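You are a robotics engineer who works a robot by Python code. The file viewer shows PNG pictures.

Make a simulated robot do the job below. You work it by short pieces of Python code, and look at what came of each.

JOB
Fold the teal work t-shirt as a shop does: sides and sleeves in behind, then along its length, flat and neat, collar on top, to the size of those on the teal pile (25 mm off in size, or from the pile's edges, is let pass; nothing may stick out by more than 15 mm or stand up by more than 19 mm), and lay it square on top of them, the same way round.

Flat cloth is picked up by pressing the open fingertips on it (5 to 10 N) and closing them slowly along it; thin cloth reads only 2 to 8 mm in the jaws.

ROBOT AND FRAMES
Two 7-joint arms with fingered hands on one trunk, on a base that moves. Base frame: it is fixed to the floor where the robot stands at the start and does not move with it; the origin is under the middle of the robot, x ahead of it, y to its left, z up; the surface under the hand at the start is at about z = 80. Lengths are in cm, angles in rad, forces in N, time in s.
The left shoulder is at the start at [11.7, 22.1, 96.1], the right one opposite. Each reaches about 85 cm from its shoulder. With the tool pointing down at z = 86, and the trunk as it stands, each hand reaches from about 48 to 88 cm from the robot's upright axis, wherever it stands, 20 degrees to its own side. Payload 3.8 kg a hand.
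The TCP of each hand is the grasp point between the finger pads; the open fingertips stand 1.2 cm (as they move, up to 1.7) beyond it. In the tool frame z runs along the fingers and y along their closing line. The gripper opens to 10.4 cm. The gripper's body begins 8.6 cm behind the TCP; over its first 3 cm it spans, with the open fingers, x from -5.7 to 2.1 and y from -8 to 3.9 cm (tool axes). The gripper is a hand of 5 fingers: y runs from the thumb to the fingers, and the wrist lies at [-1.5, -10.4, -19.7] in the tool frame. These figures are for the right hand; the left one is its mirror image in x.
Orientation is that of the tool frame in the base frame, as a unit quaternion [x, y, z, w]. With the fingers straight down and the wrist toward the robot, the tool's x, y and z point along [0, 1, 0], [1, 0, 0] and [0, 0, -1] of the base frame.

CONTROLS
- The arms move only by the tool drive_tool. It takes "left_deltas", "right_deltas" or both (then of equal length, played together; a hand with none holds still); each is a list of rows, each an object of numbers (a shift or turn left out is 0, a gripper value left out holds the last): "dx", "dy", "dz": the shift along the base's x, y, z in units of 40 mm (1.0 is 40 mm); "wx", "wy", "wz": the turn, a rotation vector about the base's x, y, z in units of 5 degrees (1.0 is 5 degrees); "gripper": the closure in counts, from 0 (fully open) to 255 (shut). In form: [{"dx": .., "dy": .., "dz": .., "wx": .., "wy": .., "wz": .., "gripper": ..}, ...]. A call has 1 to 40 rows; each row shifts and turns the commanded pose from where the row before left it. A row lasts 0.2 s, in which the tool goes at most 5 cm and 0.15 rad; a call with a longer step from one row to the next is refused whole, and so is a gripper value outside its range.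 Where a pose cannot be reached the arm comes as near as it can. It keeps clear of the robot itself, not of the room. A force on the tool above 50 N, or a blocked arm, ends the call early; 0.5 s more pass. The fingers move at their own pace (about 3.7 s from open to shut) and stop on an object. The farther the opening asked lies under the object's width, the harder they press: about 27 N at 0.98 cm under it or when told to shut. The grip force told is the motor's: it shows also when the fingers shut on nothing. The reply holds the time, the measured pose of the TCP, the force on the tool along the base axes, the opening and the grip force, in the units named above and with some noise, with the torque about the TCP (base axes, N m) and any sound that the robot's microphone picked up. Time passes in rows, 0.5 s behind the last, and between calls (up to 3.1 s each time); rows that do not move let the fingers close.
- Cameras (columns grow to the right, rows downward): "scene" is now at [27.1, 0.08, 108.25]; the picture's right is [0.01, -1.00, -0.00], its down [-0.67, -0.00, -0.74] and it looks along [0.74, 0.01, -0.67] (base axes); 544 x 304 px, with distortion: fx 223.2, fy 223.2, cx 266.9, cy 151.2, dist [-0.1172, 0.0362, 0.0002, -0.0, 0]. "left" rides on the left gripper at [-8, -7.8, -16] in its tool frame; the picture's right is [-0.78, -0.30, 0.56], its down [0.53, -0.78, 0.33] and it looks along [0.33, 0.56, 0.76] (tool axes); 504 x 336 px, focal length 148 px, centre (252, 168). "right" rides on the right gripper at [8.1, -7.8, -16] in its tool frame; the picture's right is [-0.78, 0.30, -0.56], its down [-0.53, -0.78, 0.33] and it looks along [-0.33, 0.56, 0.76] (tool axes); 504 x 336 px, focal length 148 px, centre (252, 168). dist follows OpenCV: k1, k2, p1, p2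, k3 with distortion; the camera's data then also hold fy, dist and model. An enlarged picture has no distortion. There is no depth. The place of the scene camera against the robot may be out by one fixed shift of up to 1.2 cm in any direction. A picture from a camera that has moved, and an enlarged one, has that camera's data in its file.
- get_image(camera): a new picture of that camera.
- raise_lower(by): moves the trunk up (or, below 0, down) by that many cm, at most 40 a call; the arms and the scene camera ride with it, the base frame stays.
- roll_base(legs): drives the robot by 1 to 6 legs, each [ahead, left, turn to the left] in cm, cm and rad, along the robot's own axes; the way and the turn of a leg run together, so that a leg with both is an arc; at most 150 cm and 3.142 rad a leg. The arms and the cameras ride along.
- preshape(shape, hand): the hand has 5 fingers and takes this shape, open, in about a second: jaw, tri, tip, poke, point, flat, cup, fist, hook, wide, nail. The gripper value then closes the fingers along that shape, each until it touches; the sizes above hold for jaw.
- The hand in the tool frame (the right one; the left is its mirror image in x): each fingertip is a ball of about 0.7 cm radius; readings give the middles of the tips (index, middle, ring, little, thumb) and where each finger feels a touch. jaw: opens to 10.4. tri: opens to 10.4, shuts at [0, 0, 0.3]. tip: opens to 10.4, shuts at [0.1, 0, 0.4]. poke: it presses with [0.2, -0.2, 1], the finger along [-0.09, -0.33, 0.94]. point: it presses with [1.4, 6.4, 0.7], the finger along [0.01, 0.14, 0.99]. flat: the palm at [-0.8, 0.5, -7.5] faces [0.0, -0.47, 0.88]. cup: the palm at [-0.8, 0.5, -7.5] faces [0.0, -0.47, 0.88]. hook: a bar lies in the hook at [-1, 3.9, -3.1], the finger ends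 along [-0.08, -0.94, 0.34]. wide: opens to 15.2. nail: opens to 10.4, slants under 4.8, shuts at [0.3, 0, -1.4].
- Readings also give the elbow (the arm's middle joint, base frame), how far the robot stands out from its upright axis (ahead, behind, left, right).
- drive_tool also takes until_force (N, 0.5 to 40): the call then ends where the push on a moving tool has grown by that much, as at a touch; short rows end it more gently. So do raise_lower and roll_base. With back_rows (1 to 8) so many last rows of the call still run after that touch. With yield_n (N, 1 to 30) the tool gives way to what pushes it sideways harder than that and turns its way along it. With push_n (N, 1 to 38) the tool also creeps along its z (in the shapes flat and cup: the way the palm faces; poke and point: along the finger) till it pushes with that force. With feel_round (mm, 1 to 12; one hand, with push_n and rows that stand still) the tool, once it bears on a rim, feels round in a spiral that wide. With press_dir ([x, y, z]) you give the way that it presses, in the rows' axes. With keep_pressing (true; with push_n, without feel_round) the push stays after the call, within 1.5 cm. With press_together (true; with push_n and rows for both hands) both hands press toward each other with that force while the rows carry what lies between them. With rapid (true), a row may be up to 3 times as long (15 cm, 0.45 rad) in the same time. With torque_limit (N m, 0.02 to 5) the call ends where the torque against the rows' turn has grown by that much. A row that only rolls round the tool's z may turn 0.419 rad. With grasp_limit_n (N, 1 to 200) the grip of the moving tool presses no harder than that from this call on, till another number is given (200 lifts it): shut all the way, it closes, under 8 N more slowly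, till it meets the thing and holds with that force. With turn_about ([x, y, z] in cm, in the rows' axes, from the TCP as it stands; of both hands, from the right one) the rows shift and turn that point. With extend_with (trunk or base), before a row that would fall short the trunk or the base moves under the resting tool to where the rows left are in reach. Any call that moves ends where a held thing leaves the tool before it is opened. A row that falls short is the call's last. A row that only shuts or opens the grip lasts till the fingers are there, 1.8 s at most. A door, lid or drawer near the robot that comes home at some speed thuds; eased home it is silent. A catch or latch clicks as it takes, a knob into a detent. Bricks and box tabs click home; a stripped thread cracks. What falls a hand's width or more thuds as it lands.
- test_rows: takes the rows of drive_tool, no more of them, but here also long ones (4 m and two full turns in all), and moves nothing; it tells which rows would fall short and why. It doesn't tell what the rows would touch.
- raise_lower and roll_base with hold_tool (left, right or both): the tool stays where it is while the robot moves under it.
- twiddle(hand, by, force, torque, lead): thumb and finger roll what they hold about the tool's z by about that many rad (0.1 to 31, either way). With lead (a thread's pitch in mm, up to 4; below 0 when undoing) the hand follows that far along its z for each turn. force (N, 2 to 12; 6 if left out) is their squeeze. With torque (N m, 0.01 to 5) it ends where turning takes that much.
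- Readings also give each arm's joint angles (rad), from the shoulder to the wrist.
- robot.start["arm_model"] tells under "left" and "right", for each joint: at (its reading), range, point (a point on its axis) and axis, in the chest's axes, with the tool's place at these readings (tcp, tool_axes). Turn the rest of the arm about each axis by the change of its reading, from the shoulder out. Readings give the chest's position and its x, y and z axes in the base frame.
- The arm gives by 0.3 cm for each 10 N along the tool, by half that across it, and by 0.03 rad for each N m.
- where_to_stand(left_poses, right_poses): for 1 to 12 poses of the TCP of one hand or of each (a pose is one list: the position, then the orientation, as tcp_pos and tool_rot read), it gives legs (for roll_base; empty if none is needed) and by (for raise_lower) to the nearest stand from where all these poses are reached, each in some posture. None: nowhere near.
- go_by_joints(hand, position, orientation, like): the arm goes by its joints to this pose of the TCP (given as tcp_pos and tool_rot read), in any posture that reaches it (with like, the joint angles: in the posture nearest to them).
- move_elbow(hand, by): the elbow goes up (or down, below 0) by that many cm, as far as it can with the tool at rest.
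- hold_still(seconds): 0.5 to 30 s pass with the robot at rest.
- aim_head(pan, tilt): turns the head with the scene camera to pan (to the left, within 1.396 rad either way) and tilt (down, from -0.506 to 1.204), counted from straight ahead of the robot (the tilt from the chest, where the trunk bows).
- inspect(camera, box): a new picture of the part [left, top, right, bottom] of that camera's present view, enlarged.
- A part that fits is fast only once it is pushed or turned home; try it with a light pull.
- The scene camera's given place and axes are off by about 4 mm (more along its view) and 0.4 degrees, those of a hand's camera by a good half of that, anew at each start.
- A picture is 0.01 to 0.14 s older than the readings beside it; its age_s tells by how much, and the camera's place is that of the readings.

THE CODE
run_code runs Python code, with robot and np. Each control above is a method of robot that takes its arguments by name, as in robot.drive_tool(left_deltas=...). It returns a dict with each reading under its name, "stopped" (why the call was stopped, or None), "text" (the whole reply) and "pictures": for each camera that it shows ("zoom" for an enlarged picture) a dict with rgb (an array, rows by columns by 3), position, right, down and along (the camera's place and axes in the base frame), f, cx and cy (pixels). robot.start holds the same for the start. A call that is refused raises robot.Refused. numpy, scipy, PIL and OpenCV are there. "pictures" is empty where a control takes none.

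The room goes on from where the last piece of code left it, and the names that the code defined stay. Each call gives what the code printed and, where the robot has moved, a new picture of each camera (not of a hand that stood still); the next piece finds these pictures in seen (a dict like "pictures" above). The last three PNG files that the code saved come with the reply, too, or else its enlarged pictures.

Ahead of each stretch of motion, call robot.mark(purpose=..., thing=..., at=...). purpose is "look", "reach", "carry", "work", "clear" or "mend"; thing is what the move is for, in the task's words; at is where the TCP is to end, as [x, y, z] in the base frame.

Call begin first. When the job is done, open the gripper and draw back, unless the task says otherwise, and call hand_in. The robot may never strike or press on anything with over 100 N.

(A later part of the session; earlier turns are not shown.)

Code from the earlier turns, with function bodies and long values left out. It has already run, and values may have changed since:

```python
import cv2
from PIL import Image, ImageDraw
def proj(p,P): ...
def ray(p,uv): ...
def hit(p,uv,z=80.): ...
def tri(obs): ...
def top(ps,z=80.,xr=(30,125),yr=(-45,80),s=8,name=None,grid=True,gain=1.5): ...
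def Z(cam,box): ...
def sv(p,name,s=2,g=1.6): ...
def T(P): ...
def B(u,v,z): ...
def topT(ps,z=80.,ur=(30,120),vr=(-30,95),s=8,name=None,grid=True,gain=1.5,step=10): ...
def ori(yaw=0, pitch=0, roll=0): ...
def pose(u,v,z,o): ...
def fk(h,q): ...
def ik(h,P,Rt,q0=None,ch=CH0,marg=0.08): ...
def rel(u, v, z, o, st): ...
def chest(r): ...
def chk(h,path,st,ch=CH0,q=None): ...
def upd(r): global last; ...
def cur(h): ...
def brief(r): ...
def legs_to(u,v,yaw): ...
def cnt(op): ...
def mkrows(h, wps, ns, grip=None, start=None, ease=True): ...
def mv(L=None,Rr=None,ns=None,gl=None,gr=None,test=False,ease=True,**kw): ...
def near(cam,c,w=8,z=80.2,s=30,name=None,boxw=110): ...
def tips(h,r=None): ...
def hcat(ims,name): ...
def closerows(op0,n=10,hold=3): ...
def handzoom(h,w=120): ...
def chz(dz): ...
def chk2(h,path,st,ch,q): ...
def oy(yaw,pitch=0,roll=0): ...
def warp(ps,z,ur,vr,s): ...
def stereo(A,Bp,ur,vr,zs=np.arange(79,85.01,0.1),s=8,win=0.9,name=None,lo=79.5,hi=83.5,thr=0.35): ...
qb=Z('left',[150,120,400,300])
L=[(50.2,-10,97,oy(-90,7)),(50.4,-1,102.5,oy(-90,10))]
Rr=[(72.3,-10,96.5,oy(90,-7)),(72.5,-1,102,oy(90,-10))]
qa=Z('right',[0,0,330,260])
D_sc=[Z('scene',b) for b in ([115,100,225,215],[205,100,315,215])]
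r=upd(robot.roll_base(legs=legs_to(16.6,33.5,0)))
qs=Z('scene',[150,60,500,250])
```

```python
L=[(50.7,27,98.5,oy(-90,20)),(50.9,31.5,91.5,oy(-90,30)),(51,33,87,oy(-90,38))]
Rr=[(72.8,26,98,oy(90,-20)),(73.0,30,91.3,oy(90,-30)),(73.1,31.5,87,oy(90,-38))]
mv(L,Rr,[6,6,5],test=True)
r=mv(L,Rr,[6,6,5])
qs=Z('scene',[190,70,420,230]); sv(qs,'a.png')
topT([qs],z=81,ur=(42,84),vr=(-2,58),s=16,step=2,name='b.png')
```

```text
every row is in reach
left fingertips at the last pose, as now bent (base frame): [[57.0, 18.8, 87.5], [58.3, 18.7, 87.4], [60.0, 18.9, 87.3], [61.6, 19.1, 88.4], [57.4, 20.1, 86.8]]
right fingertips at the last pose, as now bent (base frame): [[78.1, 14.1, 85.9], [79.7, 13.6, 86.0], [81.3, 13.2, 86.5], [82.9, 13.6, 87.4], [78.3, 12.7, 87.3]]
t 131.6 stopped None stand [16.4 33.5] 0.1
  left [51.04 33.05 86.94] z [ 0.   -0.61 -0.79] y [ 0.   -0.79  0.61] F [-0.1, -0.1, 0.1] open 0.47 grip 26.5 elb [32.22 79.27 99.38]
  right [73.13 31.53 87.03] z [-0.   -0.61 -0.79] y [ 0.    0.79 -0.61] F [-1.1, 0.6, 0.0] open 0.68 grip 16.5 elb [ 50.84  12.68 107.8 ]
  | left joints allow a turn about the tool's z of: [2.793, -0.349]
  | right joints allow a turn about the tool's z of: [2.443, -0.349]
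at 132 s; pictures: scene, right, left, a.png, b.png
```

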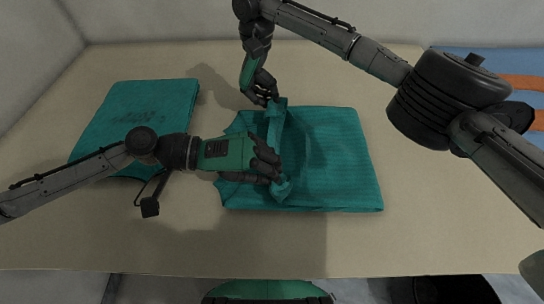

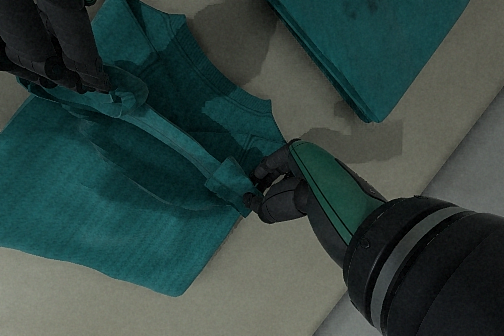

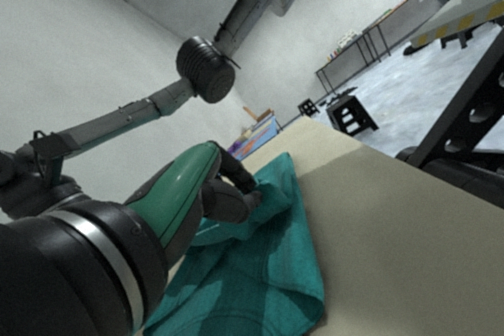

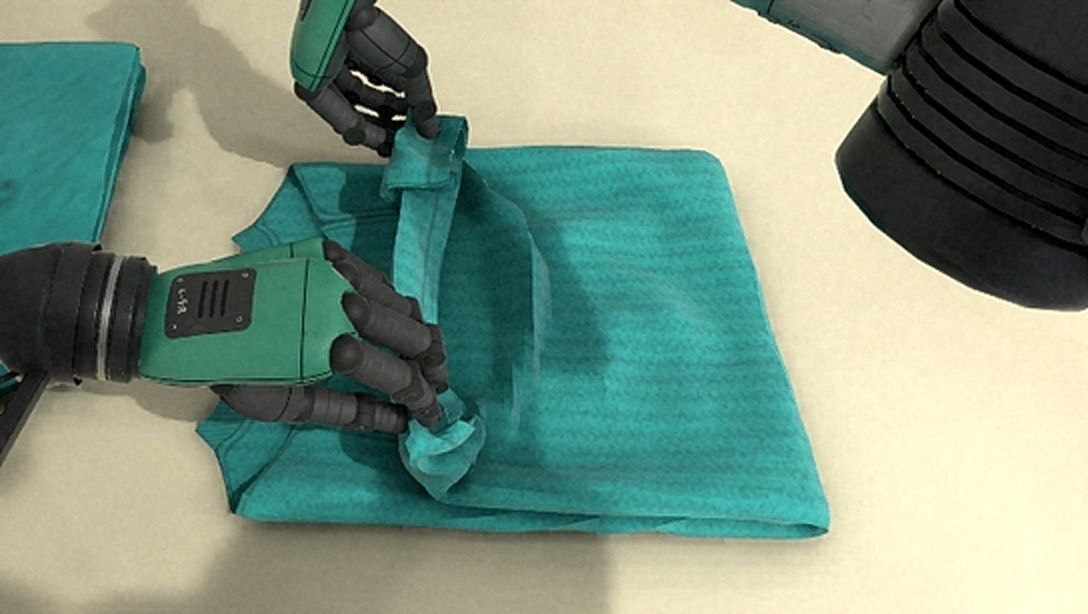

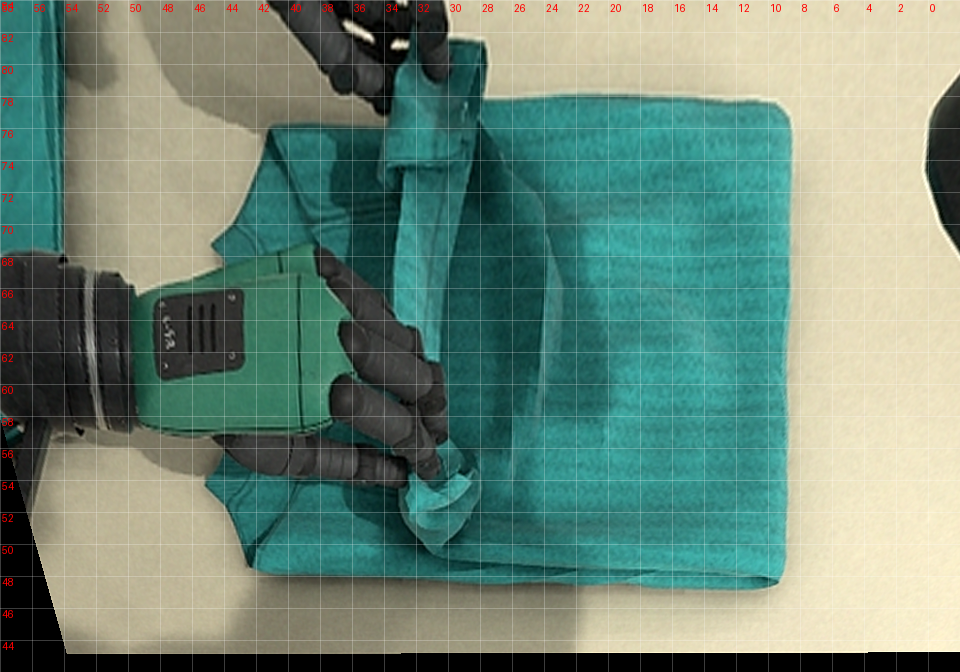

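```python
qa=Z('right',[20,60,280,300]); qb=Z('left',[150,140,350,320])
sv(qa,'a.png',g=2.4); sv(qb,'b.png',g=1.8)
E_sc=[Z('scene',b) for b in ([250,90,390,160],[250,145,390,215])]
E_r=[Z('right',b) for b in ([0,90,170,210],[0,180,170,300],[100,130,260,240],[100,200,260,310])]
Hh,cf,I=stereo(E_sc,E_r,(44,80),(4,40),zs=np.arange(79,88,0.1),s=16,lo=80,hi=86,name='c.png',thr=0.3)
```

```text
at 132 s; pictures: a.png, b.png, c.png
```

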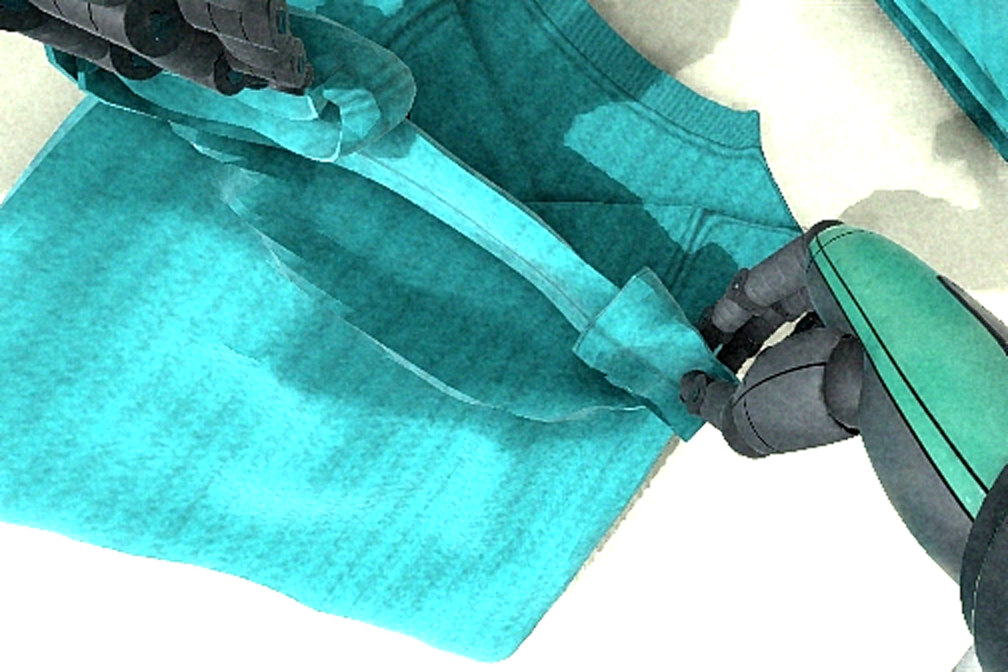

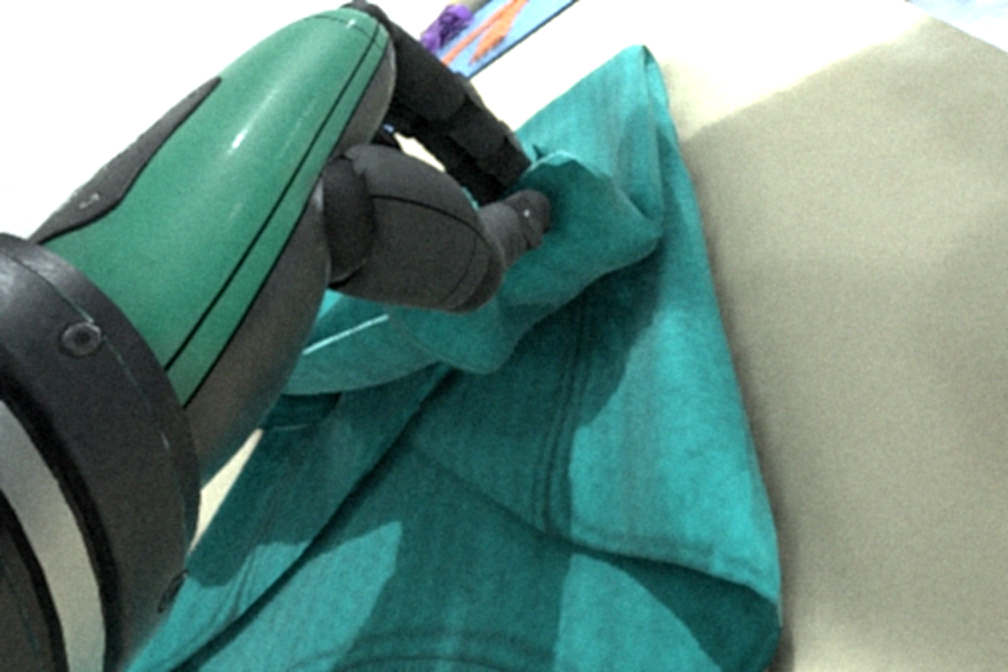

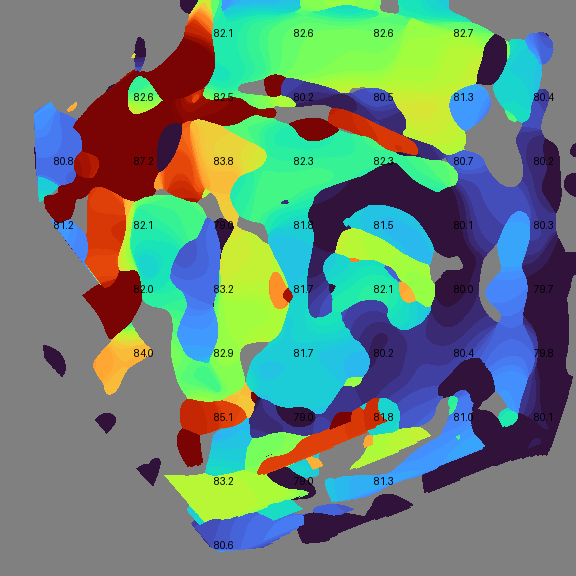

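```python
r=mv([(50.8,35.2,85.2,oy(-90,42))],[(73.1,33.6,85.2,oy(90,-44))],[6])
qs=Z('scene',[190,70,420,230]); topT([qs],z=81.5,ur=(42,84),vr=(-2,58),s=16,step=2,name='c.png')
robot.mark(purpose='work',thing='teal work t-shirt (let go of the hem and smooth it)',at=list(B(50.8,44,84)))
L=[(50.8,35.4,85.2,oy(-90,42)),(50.8,38.5,84.6,oy(-90,18)),(50.9,44.5,84.1,oy(-90,-8))]
Rr=[(73.1,33.8,85.2,oy(90,-44)),(73.1,37.3,84.5,oy(90,-18)),(73.1,44,84.0,oy(90,10))]
mv(L,Rr,[6,6,8],test=True)
r=mv(L,Rr,[6,6,8],gl=cnt(3.2),gr=cnt(3.4))
qs=Z('scene',[190,70,420,230]); sv(qs,'a.png')
topT([qs],z=81.5,ur=(42,84),vr=(-2,58),s=16,step=2,name='b.png')
```

```text
t 133.5 stopped None stand [16.4 33.5] 0.1
  left [50.76 35.28 85.21] z [-0.01 -0.67 -0.75] y [-0.   -0.75  0.67] F [0.0, -0.2, 0.1] open 0.44 grip 26.7 elb [30.24 79.83 99.02]
  right [73.11 33.57 85.2 ] z [-0.   -0.7  -0.72] y [ 0.    0.72 -0.7 ] F [-1.4, 0.6, -0.2] open 0.68 grip 16.3 elb [ 50.25  17.7  108.51]
  | left joints allow a turn about the tool's z of: [2.618, -0.698]
  | right joints allow a turn about the tool's z of: [2.269, -0.175]
every row is in reach
left fingertips at the last pose, as now bent (base frame): [[59.6, 29.9, 83.6], [61.0, 29.8, 83.8], [62.6, 29.9, 84.1], [64.0, 29.2, 85.3], [60.1, 31.2, 84.2]]
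right fingertips at the last pose, as now bent (base frame): [[81.1, 26.7, 83.8], [82.8, 26.2, 83.8], [84.3, 25.3, 84.0], [85.6, 24.9, 85.3], [81.2, 24.8, 83.8]]
t 139.5 stopped None stand [16.4 33.5] 0.1
  left [50.92 44.5  84.09] z [-0.    0.14 -0.99] y [-0.   -0.99 -0.14] F [-0.3, 0.0, -0.1] open 3.07 grip 0.1 elb [ 35.43  80.4  105.39]
  right [73.02 44.01 83.9 ] z [-0.    0.17 -0.98] y [0.   0.98 0.17] F [-0.2, -0.1, -0.1] open 3.51 grip 0.1 elb [ 48.79   9.72 101.2 ]
  | left joints allow a turn about the tool's z of: [3.142, -0.698]
  | right joints allow a turn about the tool's z of: [2.793, -0.349]
at 140 s; pictures: scene, right, left, c.png, a.png, b.png
```

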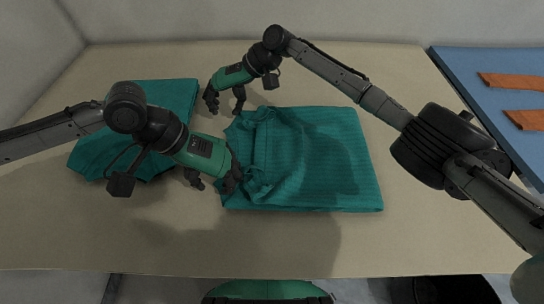

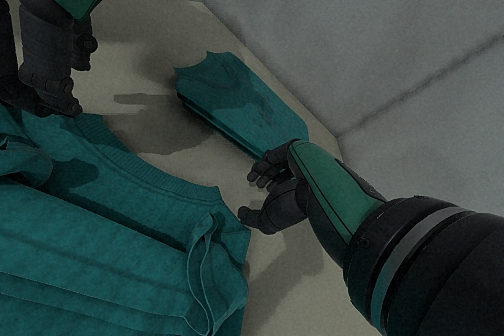

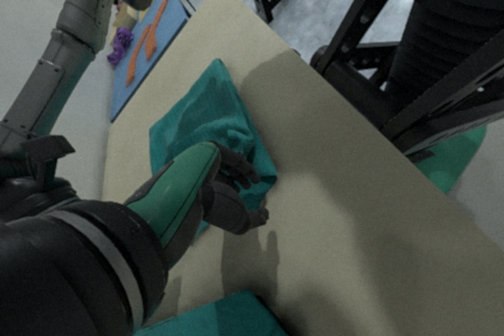

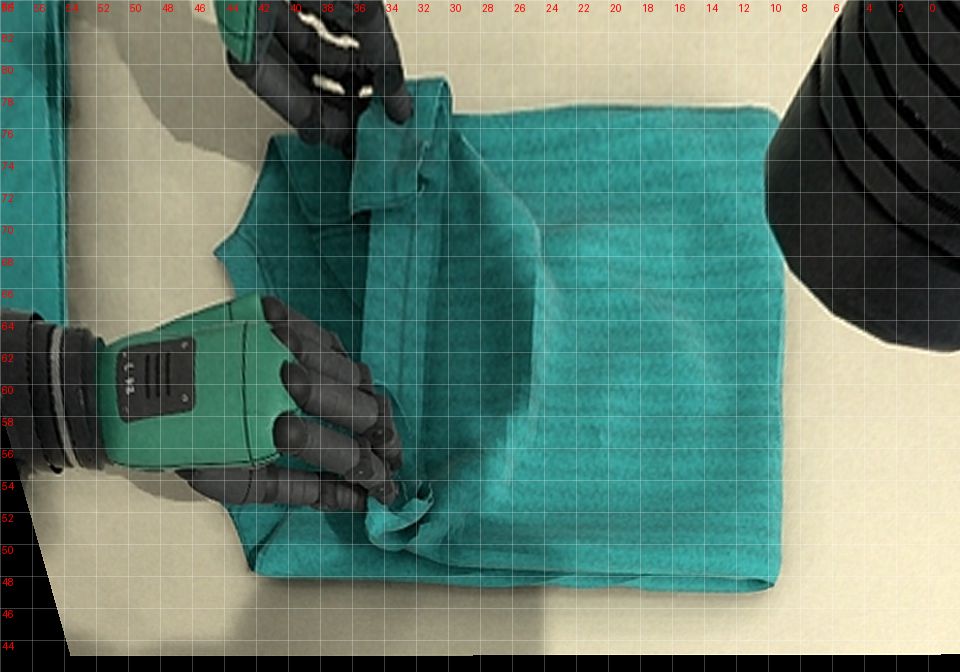

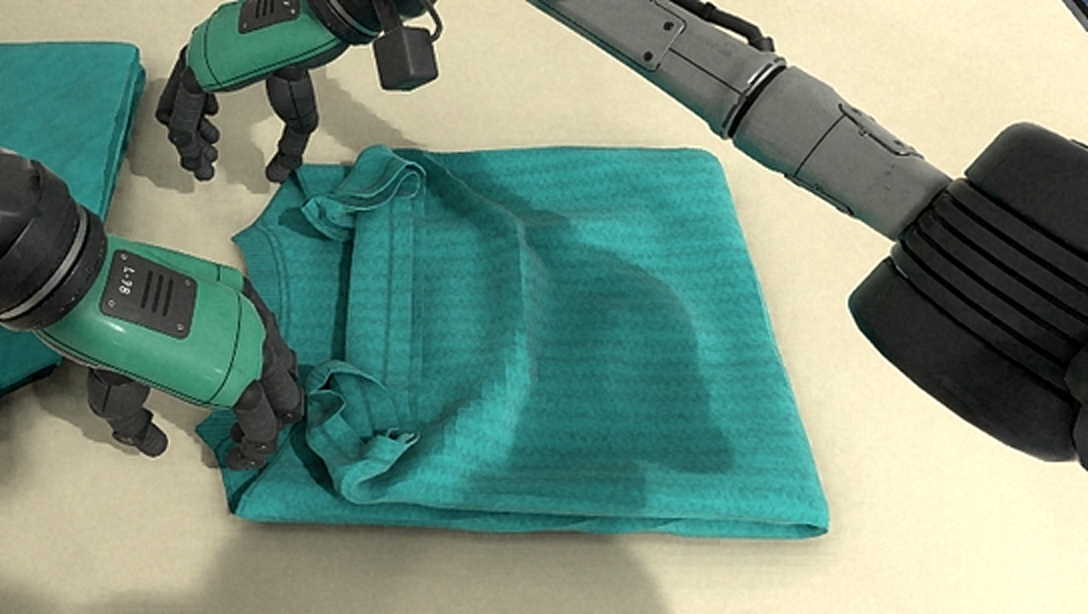

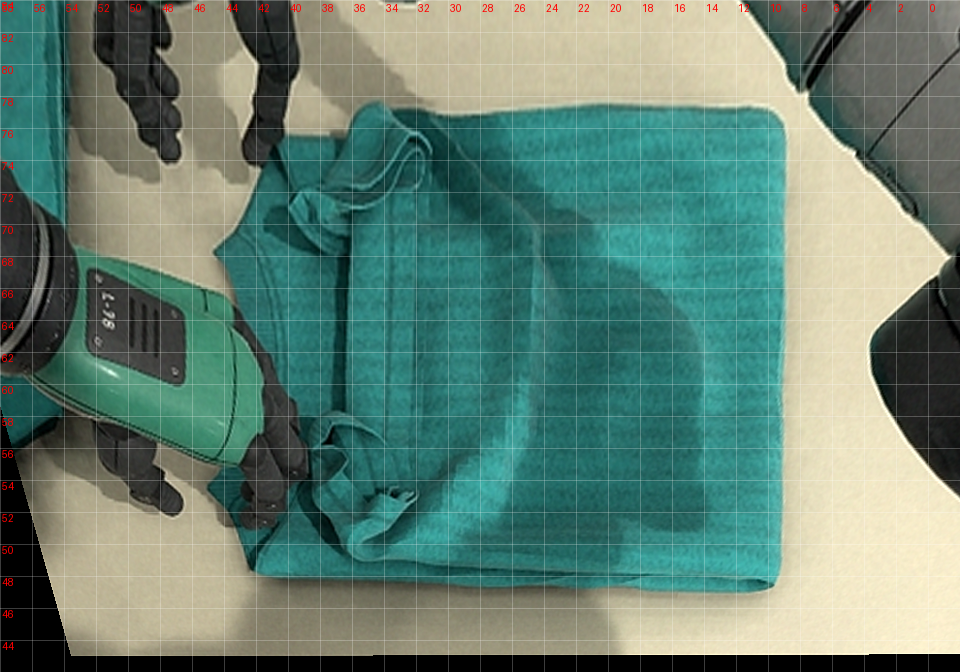

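```python
qa=Z('right',[130,190,290,336]); qb=Z('right',[0,110,130,250]); qc=Z('scene',[232,100,302,150]); qd=Z('scene',[232,155,302,210])
sv(qa,'a.png',g=2.6); sv(qb,'b.png',g=2.6)
S=Image.new('RGB',(1088,614*2))
for i,q in enumerate((qc,qd)): S.paste(Image.fromarray(cv2.resize(np.clip(q['rgb']*1.8,0,255).astype(np.uint8),None,fx=2,fy=2,interpolation=cv2.INTER_CUBIC)),(0,614*i))
S.save('c.png')
```

```text
at 140 s; pictures: a.png, b.png, c.png
```

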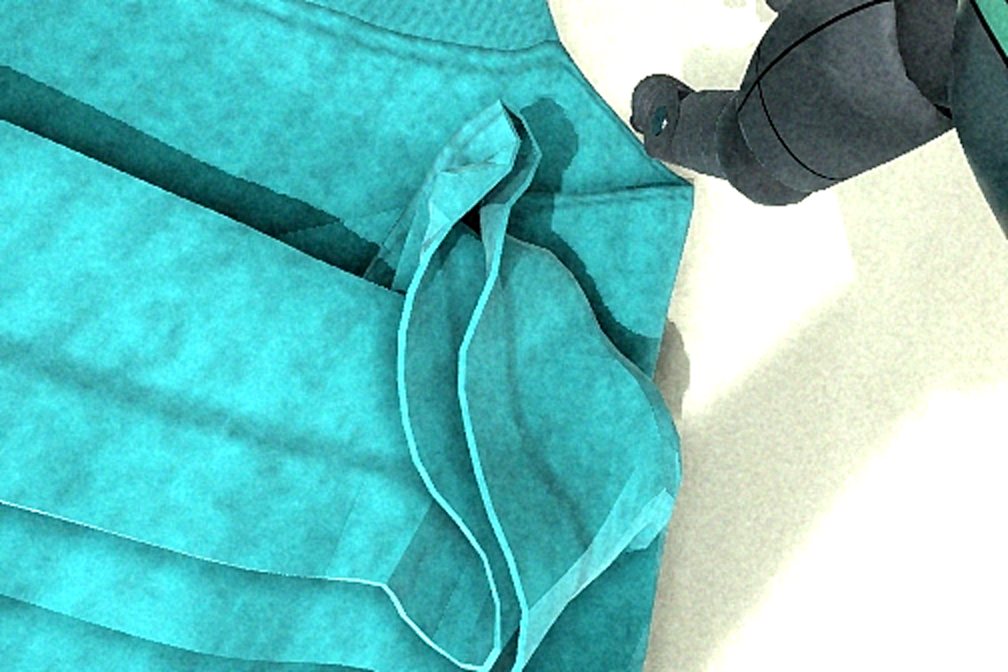

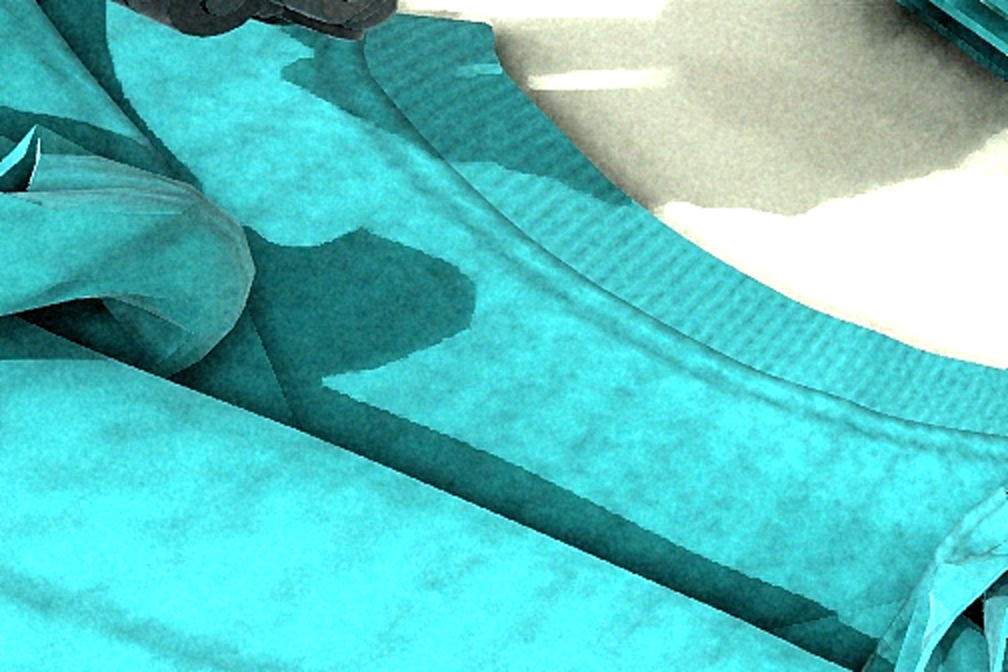

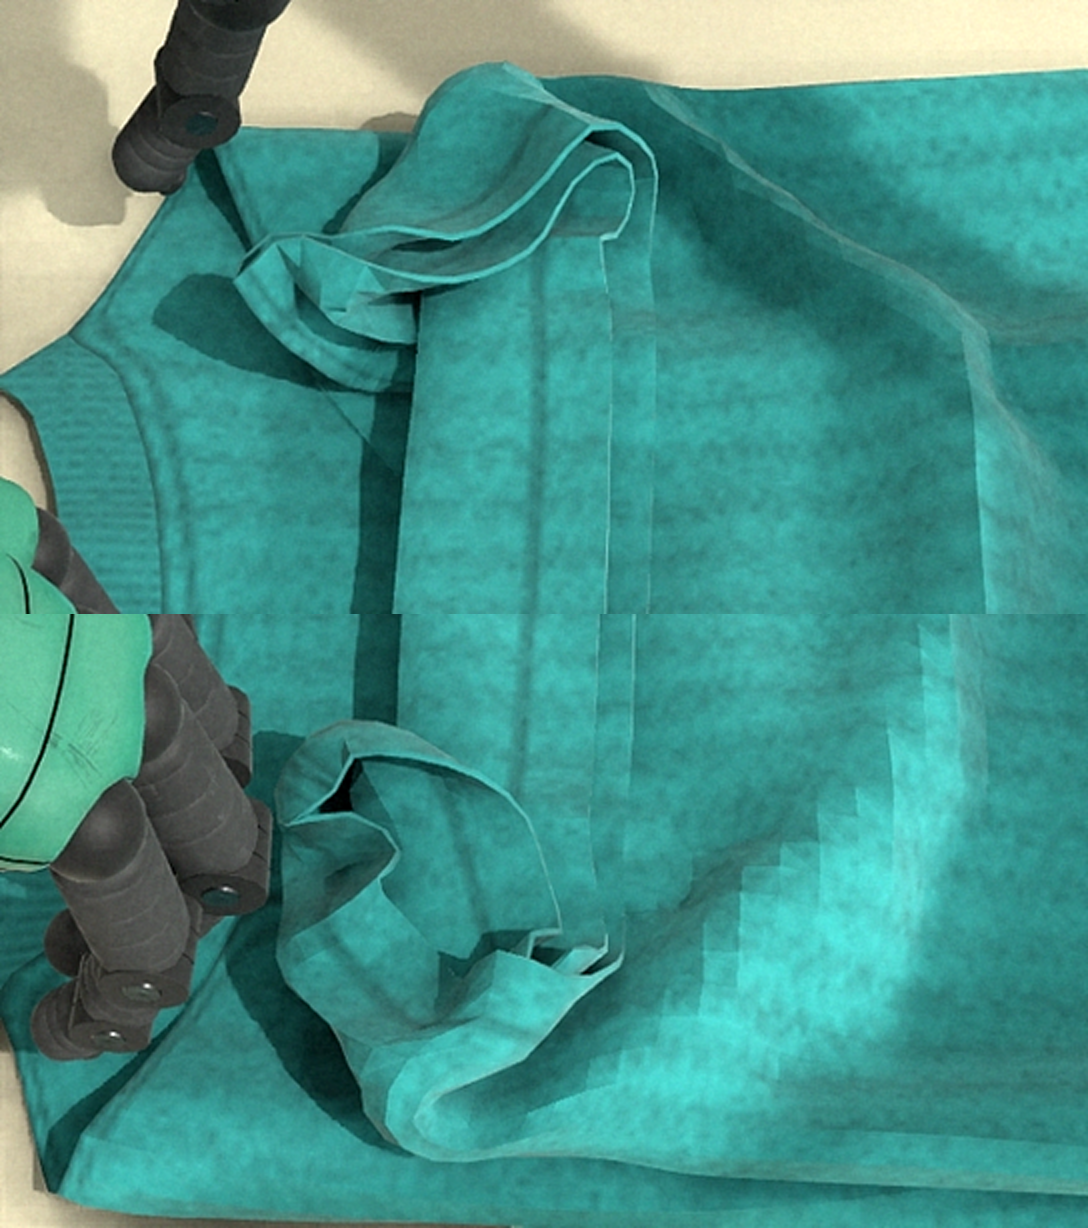

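```python
robot.mark(purpose='mend',thing='teal work t-shirt (unroll the curled hem)',at=list(B(51.6,47,84.5)))
oL=oy(-90,-30); oR=oy(90,30)
L=[(51.2,42.5,89,oy(-90,-15)),(51.6,34,89.5,oL),(51.6,32.6,86.5,oL),(51.6,32.8,84.5,oL),(51.6,38,84.45,oL)]
Rr=[(72.5,42.5,89,oy(90,17)),(71.2,34,89.5,oR),(71.2,32.4,86.5,oR),(71.2,32.6,84.3,oR),(71.2,37.8,84.25,oR)]
mv(L+[(51.6,47,84.4,oL)],Rr+[(71.2,47,84.2,oR)],[3,5,3,3,8,6],test=True)
r=mv(L,Rr,[3,5,3,3,8],gl=cnt(7),gr=cnt(7)); print(tips('left'),tips('right'))
qs=Z('scene',[200,80,350,220]); sv(qs,'a.png',g=1.8)
sv(Z('right',[100,140,320,320]),'b.png',g=2.2); sv(Z('left',[170,110,370,270]),'c.png',g=1.8)
```

```text
every row is in reach
left fingertips at the last pose, as now bent (base frame): [[60.3, 31.7, 83.0], [61.8, 31.3, 83.0], [63.5, 30.6, 83.3], [64.7, 29.5, 84.4], [61.8, 35.5, 85.4]]
right fingertips at the last pose, as now bent (base frame): [[80.3, 31.1, 85.2], [82.0, 30.7, 85.2], [83.6, 30.2, 85.6], [84.9, 29.3, 86.7], [79.9, 26.7, 82.8]]
t 144.2 stopped None stand [16.4 33.5] 0.1
  left [51.59 37.92 84.51] z [ 0.    0.5  -0.87] y [-0.01 -0.87 -0.5 ] F [-0.1, -0.4, 0.2] open 7.2 grip 0.1 elb [ 46.42  69.26 104.51]
  right [71.27 37.77 84.31] z [-0.    0.5  -0.87] y [-0.01  0.87  0.5 ] F [-0.1, -0.5, 0.0] open 6.97 grip 0.1 elb [44.28  2.52 95.99]
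  | left joints allow a turn about the tool's z of: [2.967, -2.967]
  | right joints allow a turn about the tool's z of: [0.698, -1.047]
[[51.02 34.48 82.03]
 [52.65 34.46 82.04]
 [54.32 34.15 82.26]
 [55.78 33.42 83.44]
 [51.58 41.78 86.34]] [[70.67 41.61 86.07]
 [72.42 41.65 86.14]
 [73.97 41.48 86.39]
 [75.44 40.84 87.39]
 [71.31 34.21 81.98]]
at 144 s; pictures: scene, right, left, a.png, b.png, c.png
```

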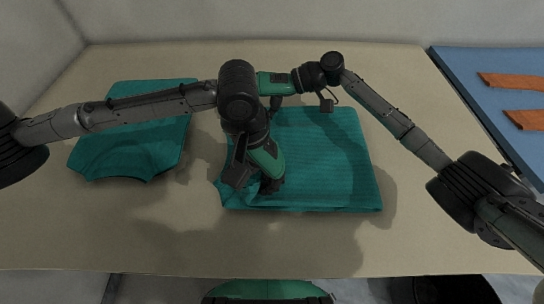

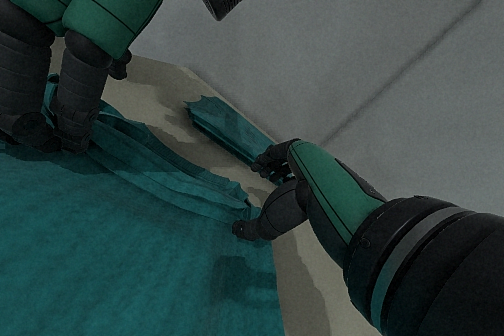

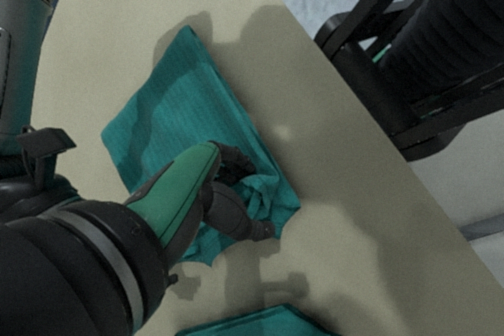

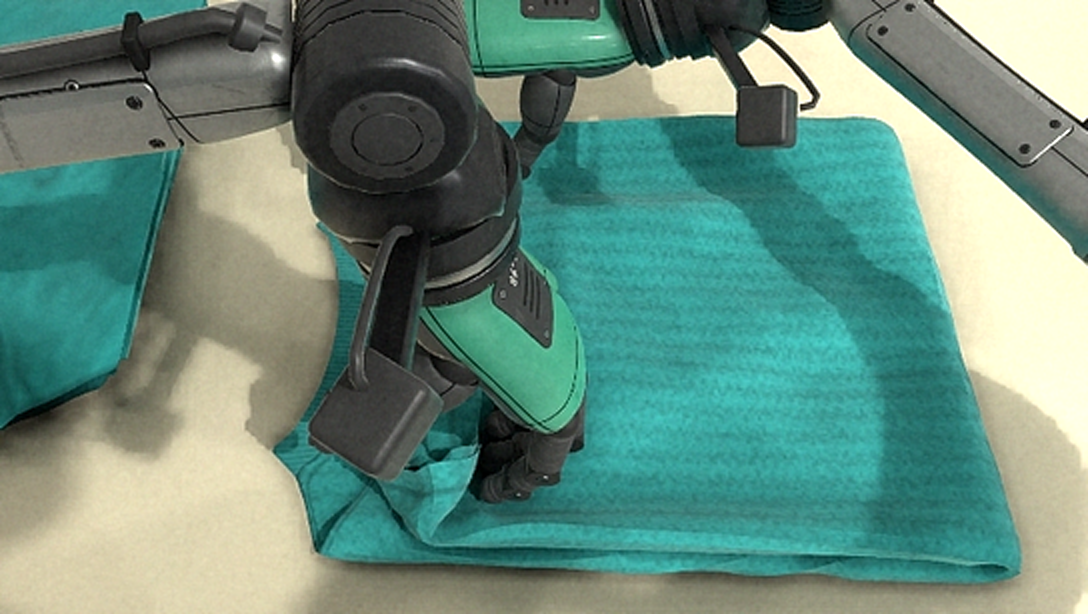

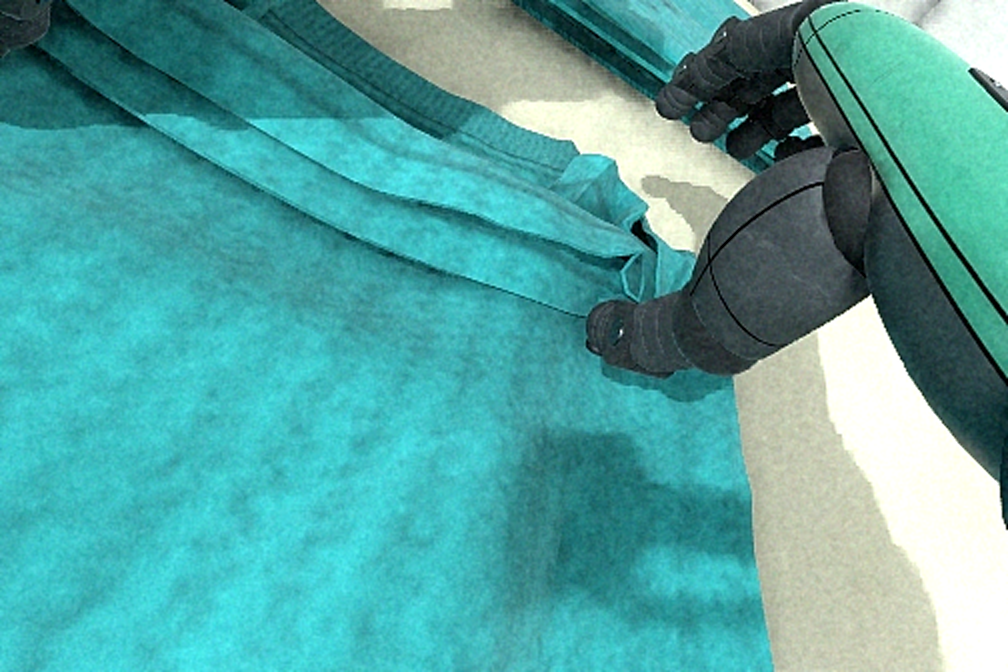

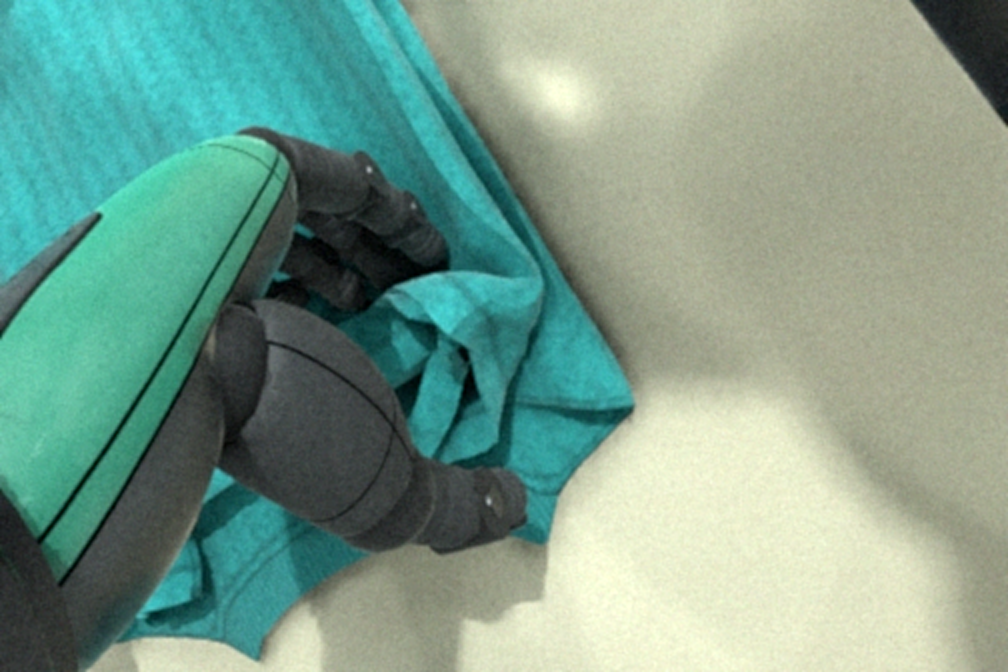

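```python
r=mv([(51.6,42.3,84.75,oL)],[(71.2,42.1,84.5,oR)],[8]); print(tips('left'),tips('right'))
qs=Z('scene',[190,70,420,230]); topT([qs],z=81.5,ur=(42,84),vr=(-2,58),s=16,step=2,name='a.png')
sv(Z('right',[60,120,320,320]),'b.png',g=2.2); sv(Z('left',[170,110,370,270]),'c.png',g=1.8)
```

```text
t 146.4 stopped None stand [16.4 33.5] 0.1
  left [51.6  42.32 84.75] z [-0.    0.5  -0.87] y [ 0.   -0.87 -0.5 ] F [-0.1, -0.2, 0.0] open 7.2 grip 0.1 elb [ 44.13  73.14 105.4 ]
  right [71.13 42.16 84.47] z [ 0.    0.5  -0.87] y [-0.    0.87  0.5 ] F [0.0, -0.3, 0.2] open 6.97 grip 0.1 elb [45.07  5.18 95.91]
  | left joints allow a turn about the tool's z of: [2.967, -2.967]
  | right joints allow a turn about the tool's z of: [0.524, -0.873]
[[51.07 38.88 82.27]
 [52.7  38.87 82.27]
 [54.37 38.58 82.49]
 [55.83 37.86 83.67]
 [51.55 46.18 86.59]] [[70.55 46.01 86.23]
 [72.3  46.03 86.31]
 [73.85 45.86 86.55]
 [75.32 45.2  87.55]
 [71.15 38.6  82.13]]
at 147 s; pictures: scene, right, left, a.png, b.png, c.png
```

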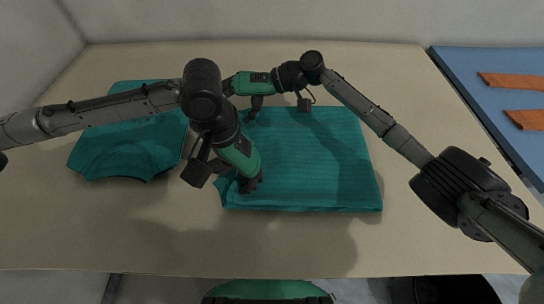

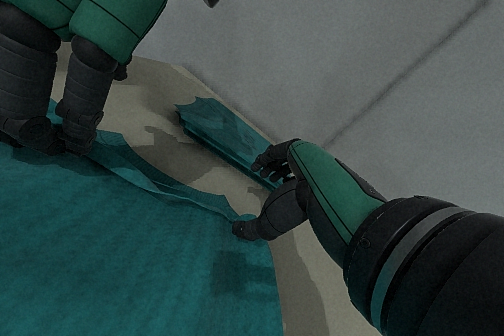

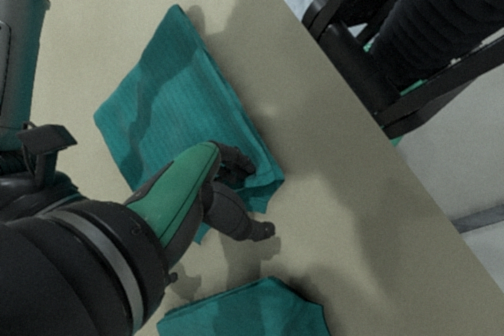

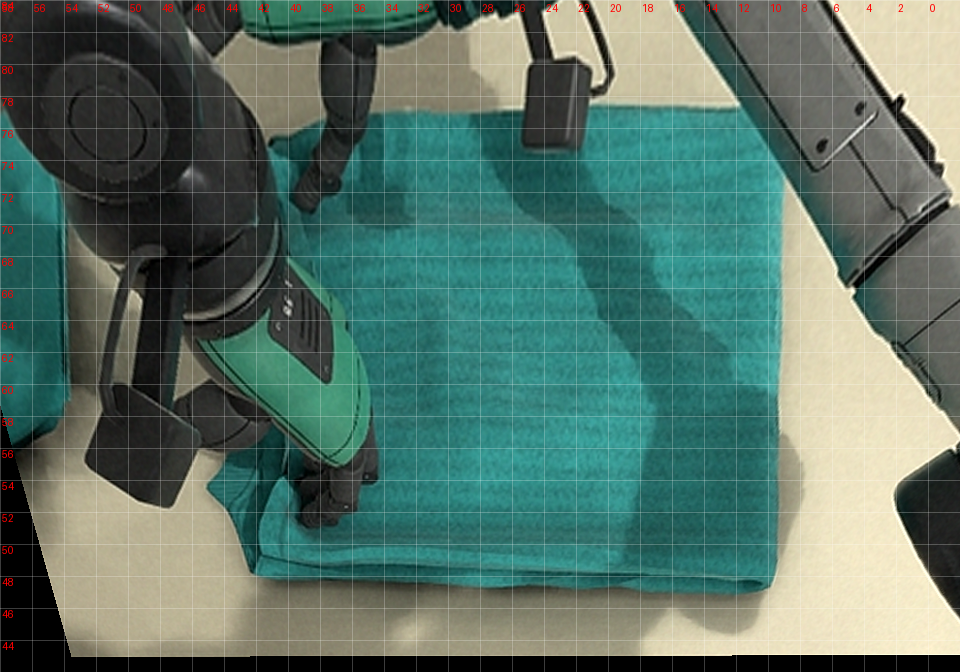

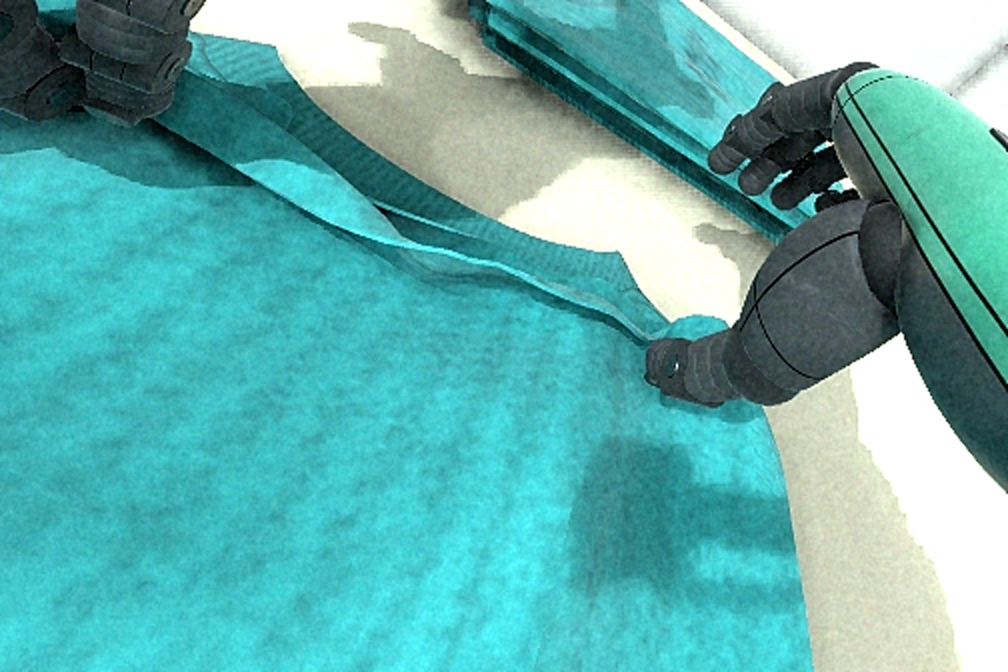

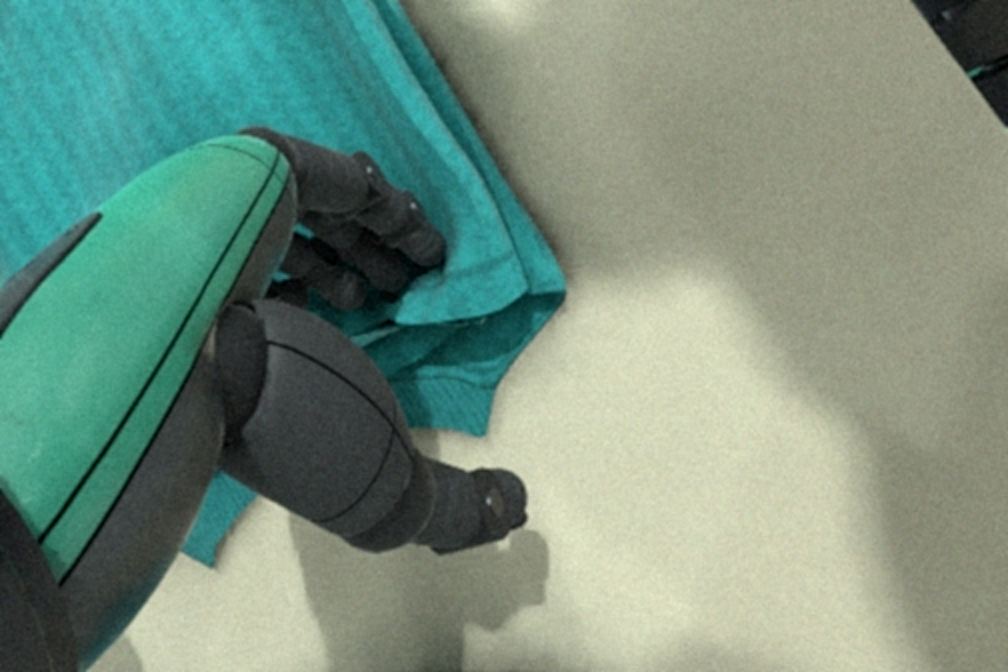

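```python
r=mv([(53.0,47,84.3,oL),(53.0,48.5,87,oL)],[(70.2,46.6,84.0,oR),(70.2,48,87,oR)],[8,3]); print(tips('left'),tips('right'))
qs=Z('scene',[190,70,420,230]); topT([qs],z=81.5,ur=(42,84),vr=(-2,58),s=16,step=2,name='a.png')
sv(Z('right',[40,120,300,330]),'b.png',g=2.2); sv(Z('left',[150,110,350,270]),'c.png',g=1.8)
```

```text
t 149.6 stopped None stand [16.4 33.5] 0.1
  left [52.92 48.54 87.03] z [-0.    0.5  -0.87] y [ 0.   -0.87 -0.5 ] F [0.0, 0.0, -0.3] open 7.2 grip 0.0 elb [ 40.46  77.49 107.42]
  right [70.21 47.98 87.02] z [ 0.    0.5  -0.87] y [-0.    0.87  0.5 ] F [0.0, -0.2, -0.1] open 6.97 grip 0.0 elb [46.31  8.07 97.01]
  | left joints allow a turn about the tool's z of: [2.967, -3.142]
  | right joints allow a turn about the tool's z of: [0.524, -0.873]
[[52.38 45.1  84.55]
 [54.01 45.09 84.55]
 [55.68 44.8  84.77]
 [57.14 44.08 85.95]
 [52.87 52.4  88.87]] [[69.64 51.83 88.78]
 [71.39 51.85 88.86]
 [72.94 51.68 89.1 ]
 [74.41 51.02 90.1 ]
 [70.23 44.42 84.68]]
at 150 s; pictures: scene, right, left, a.png, b.png, c.png
```

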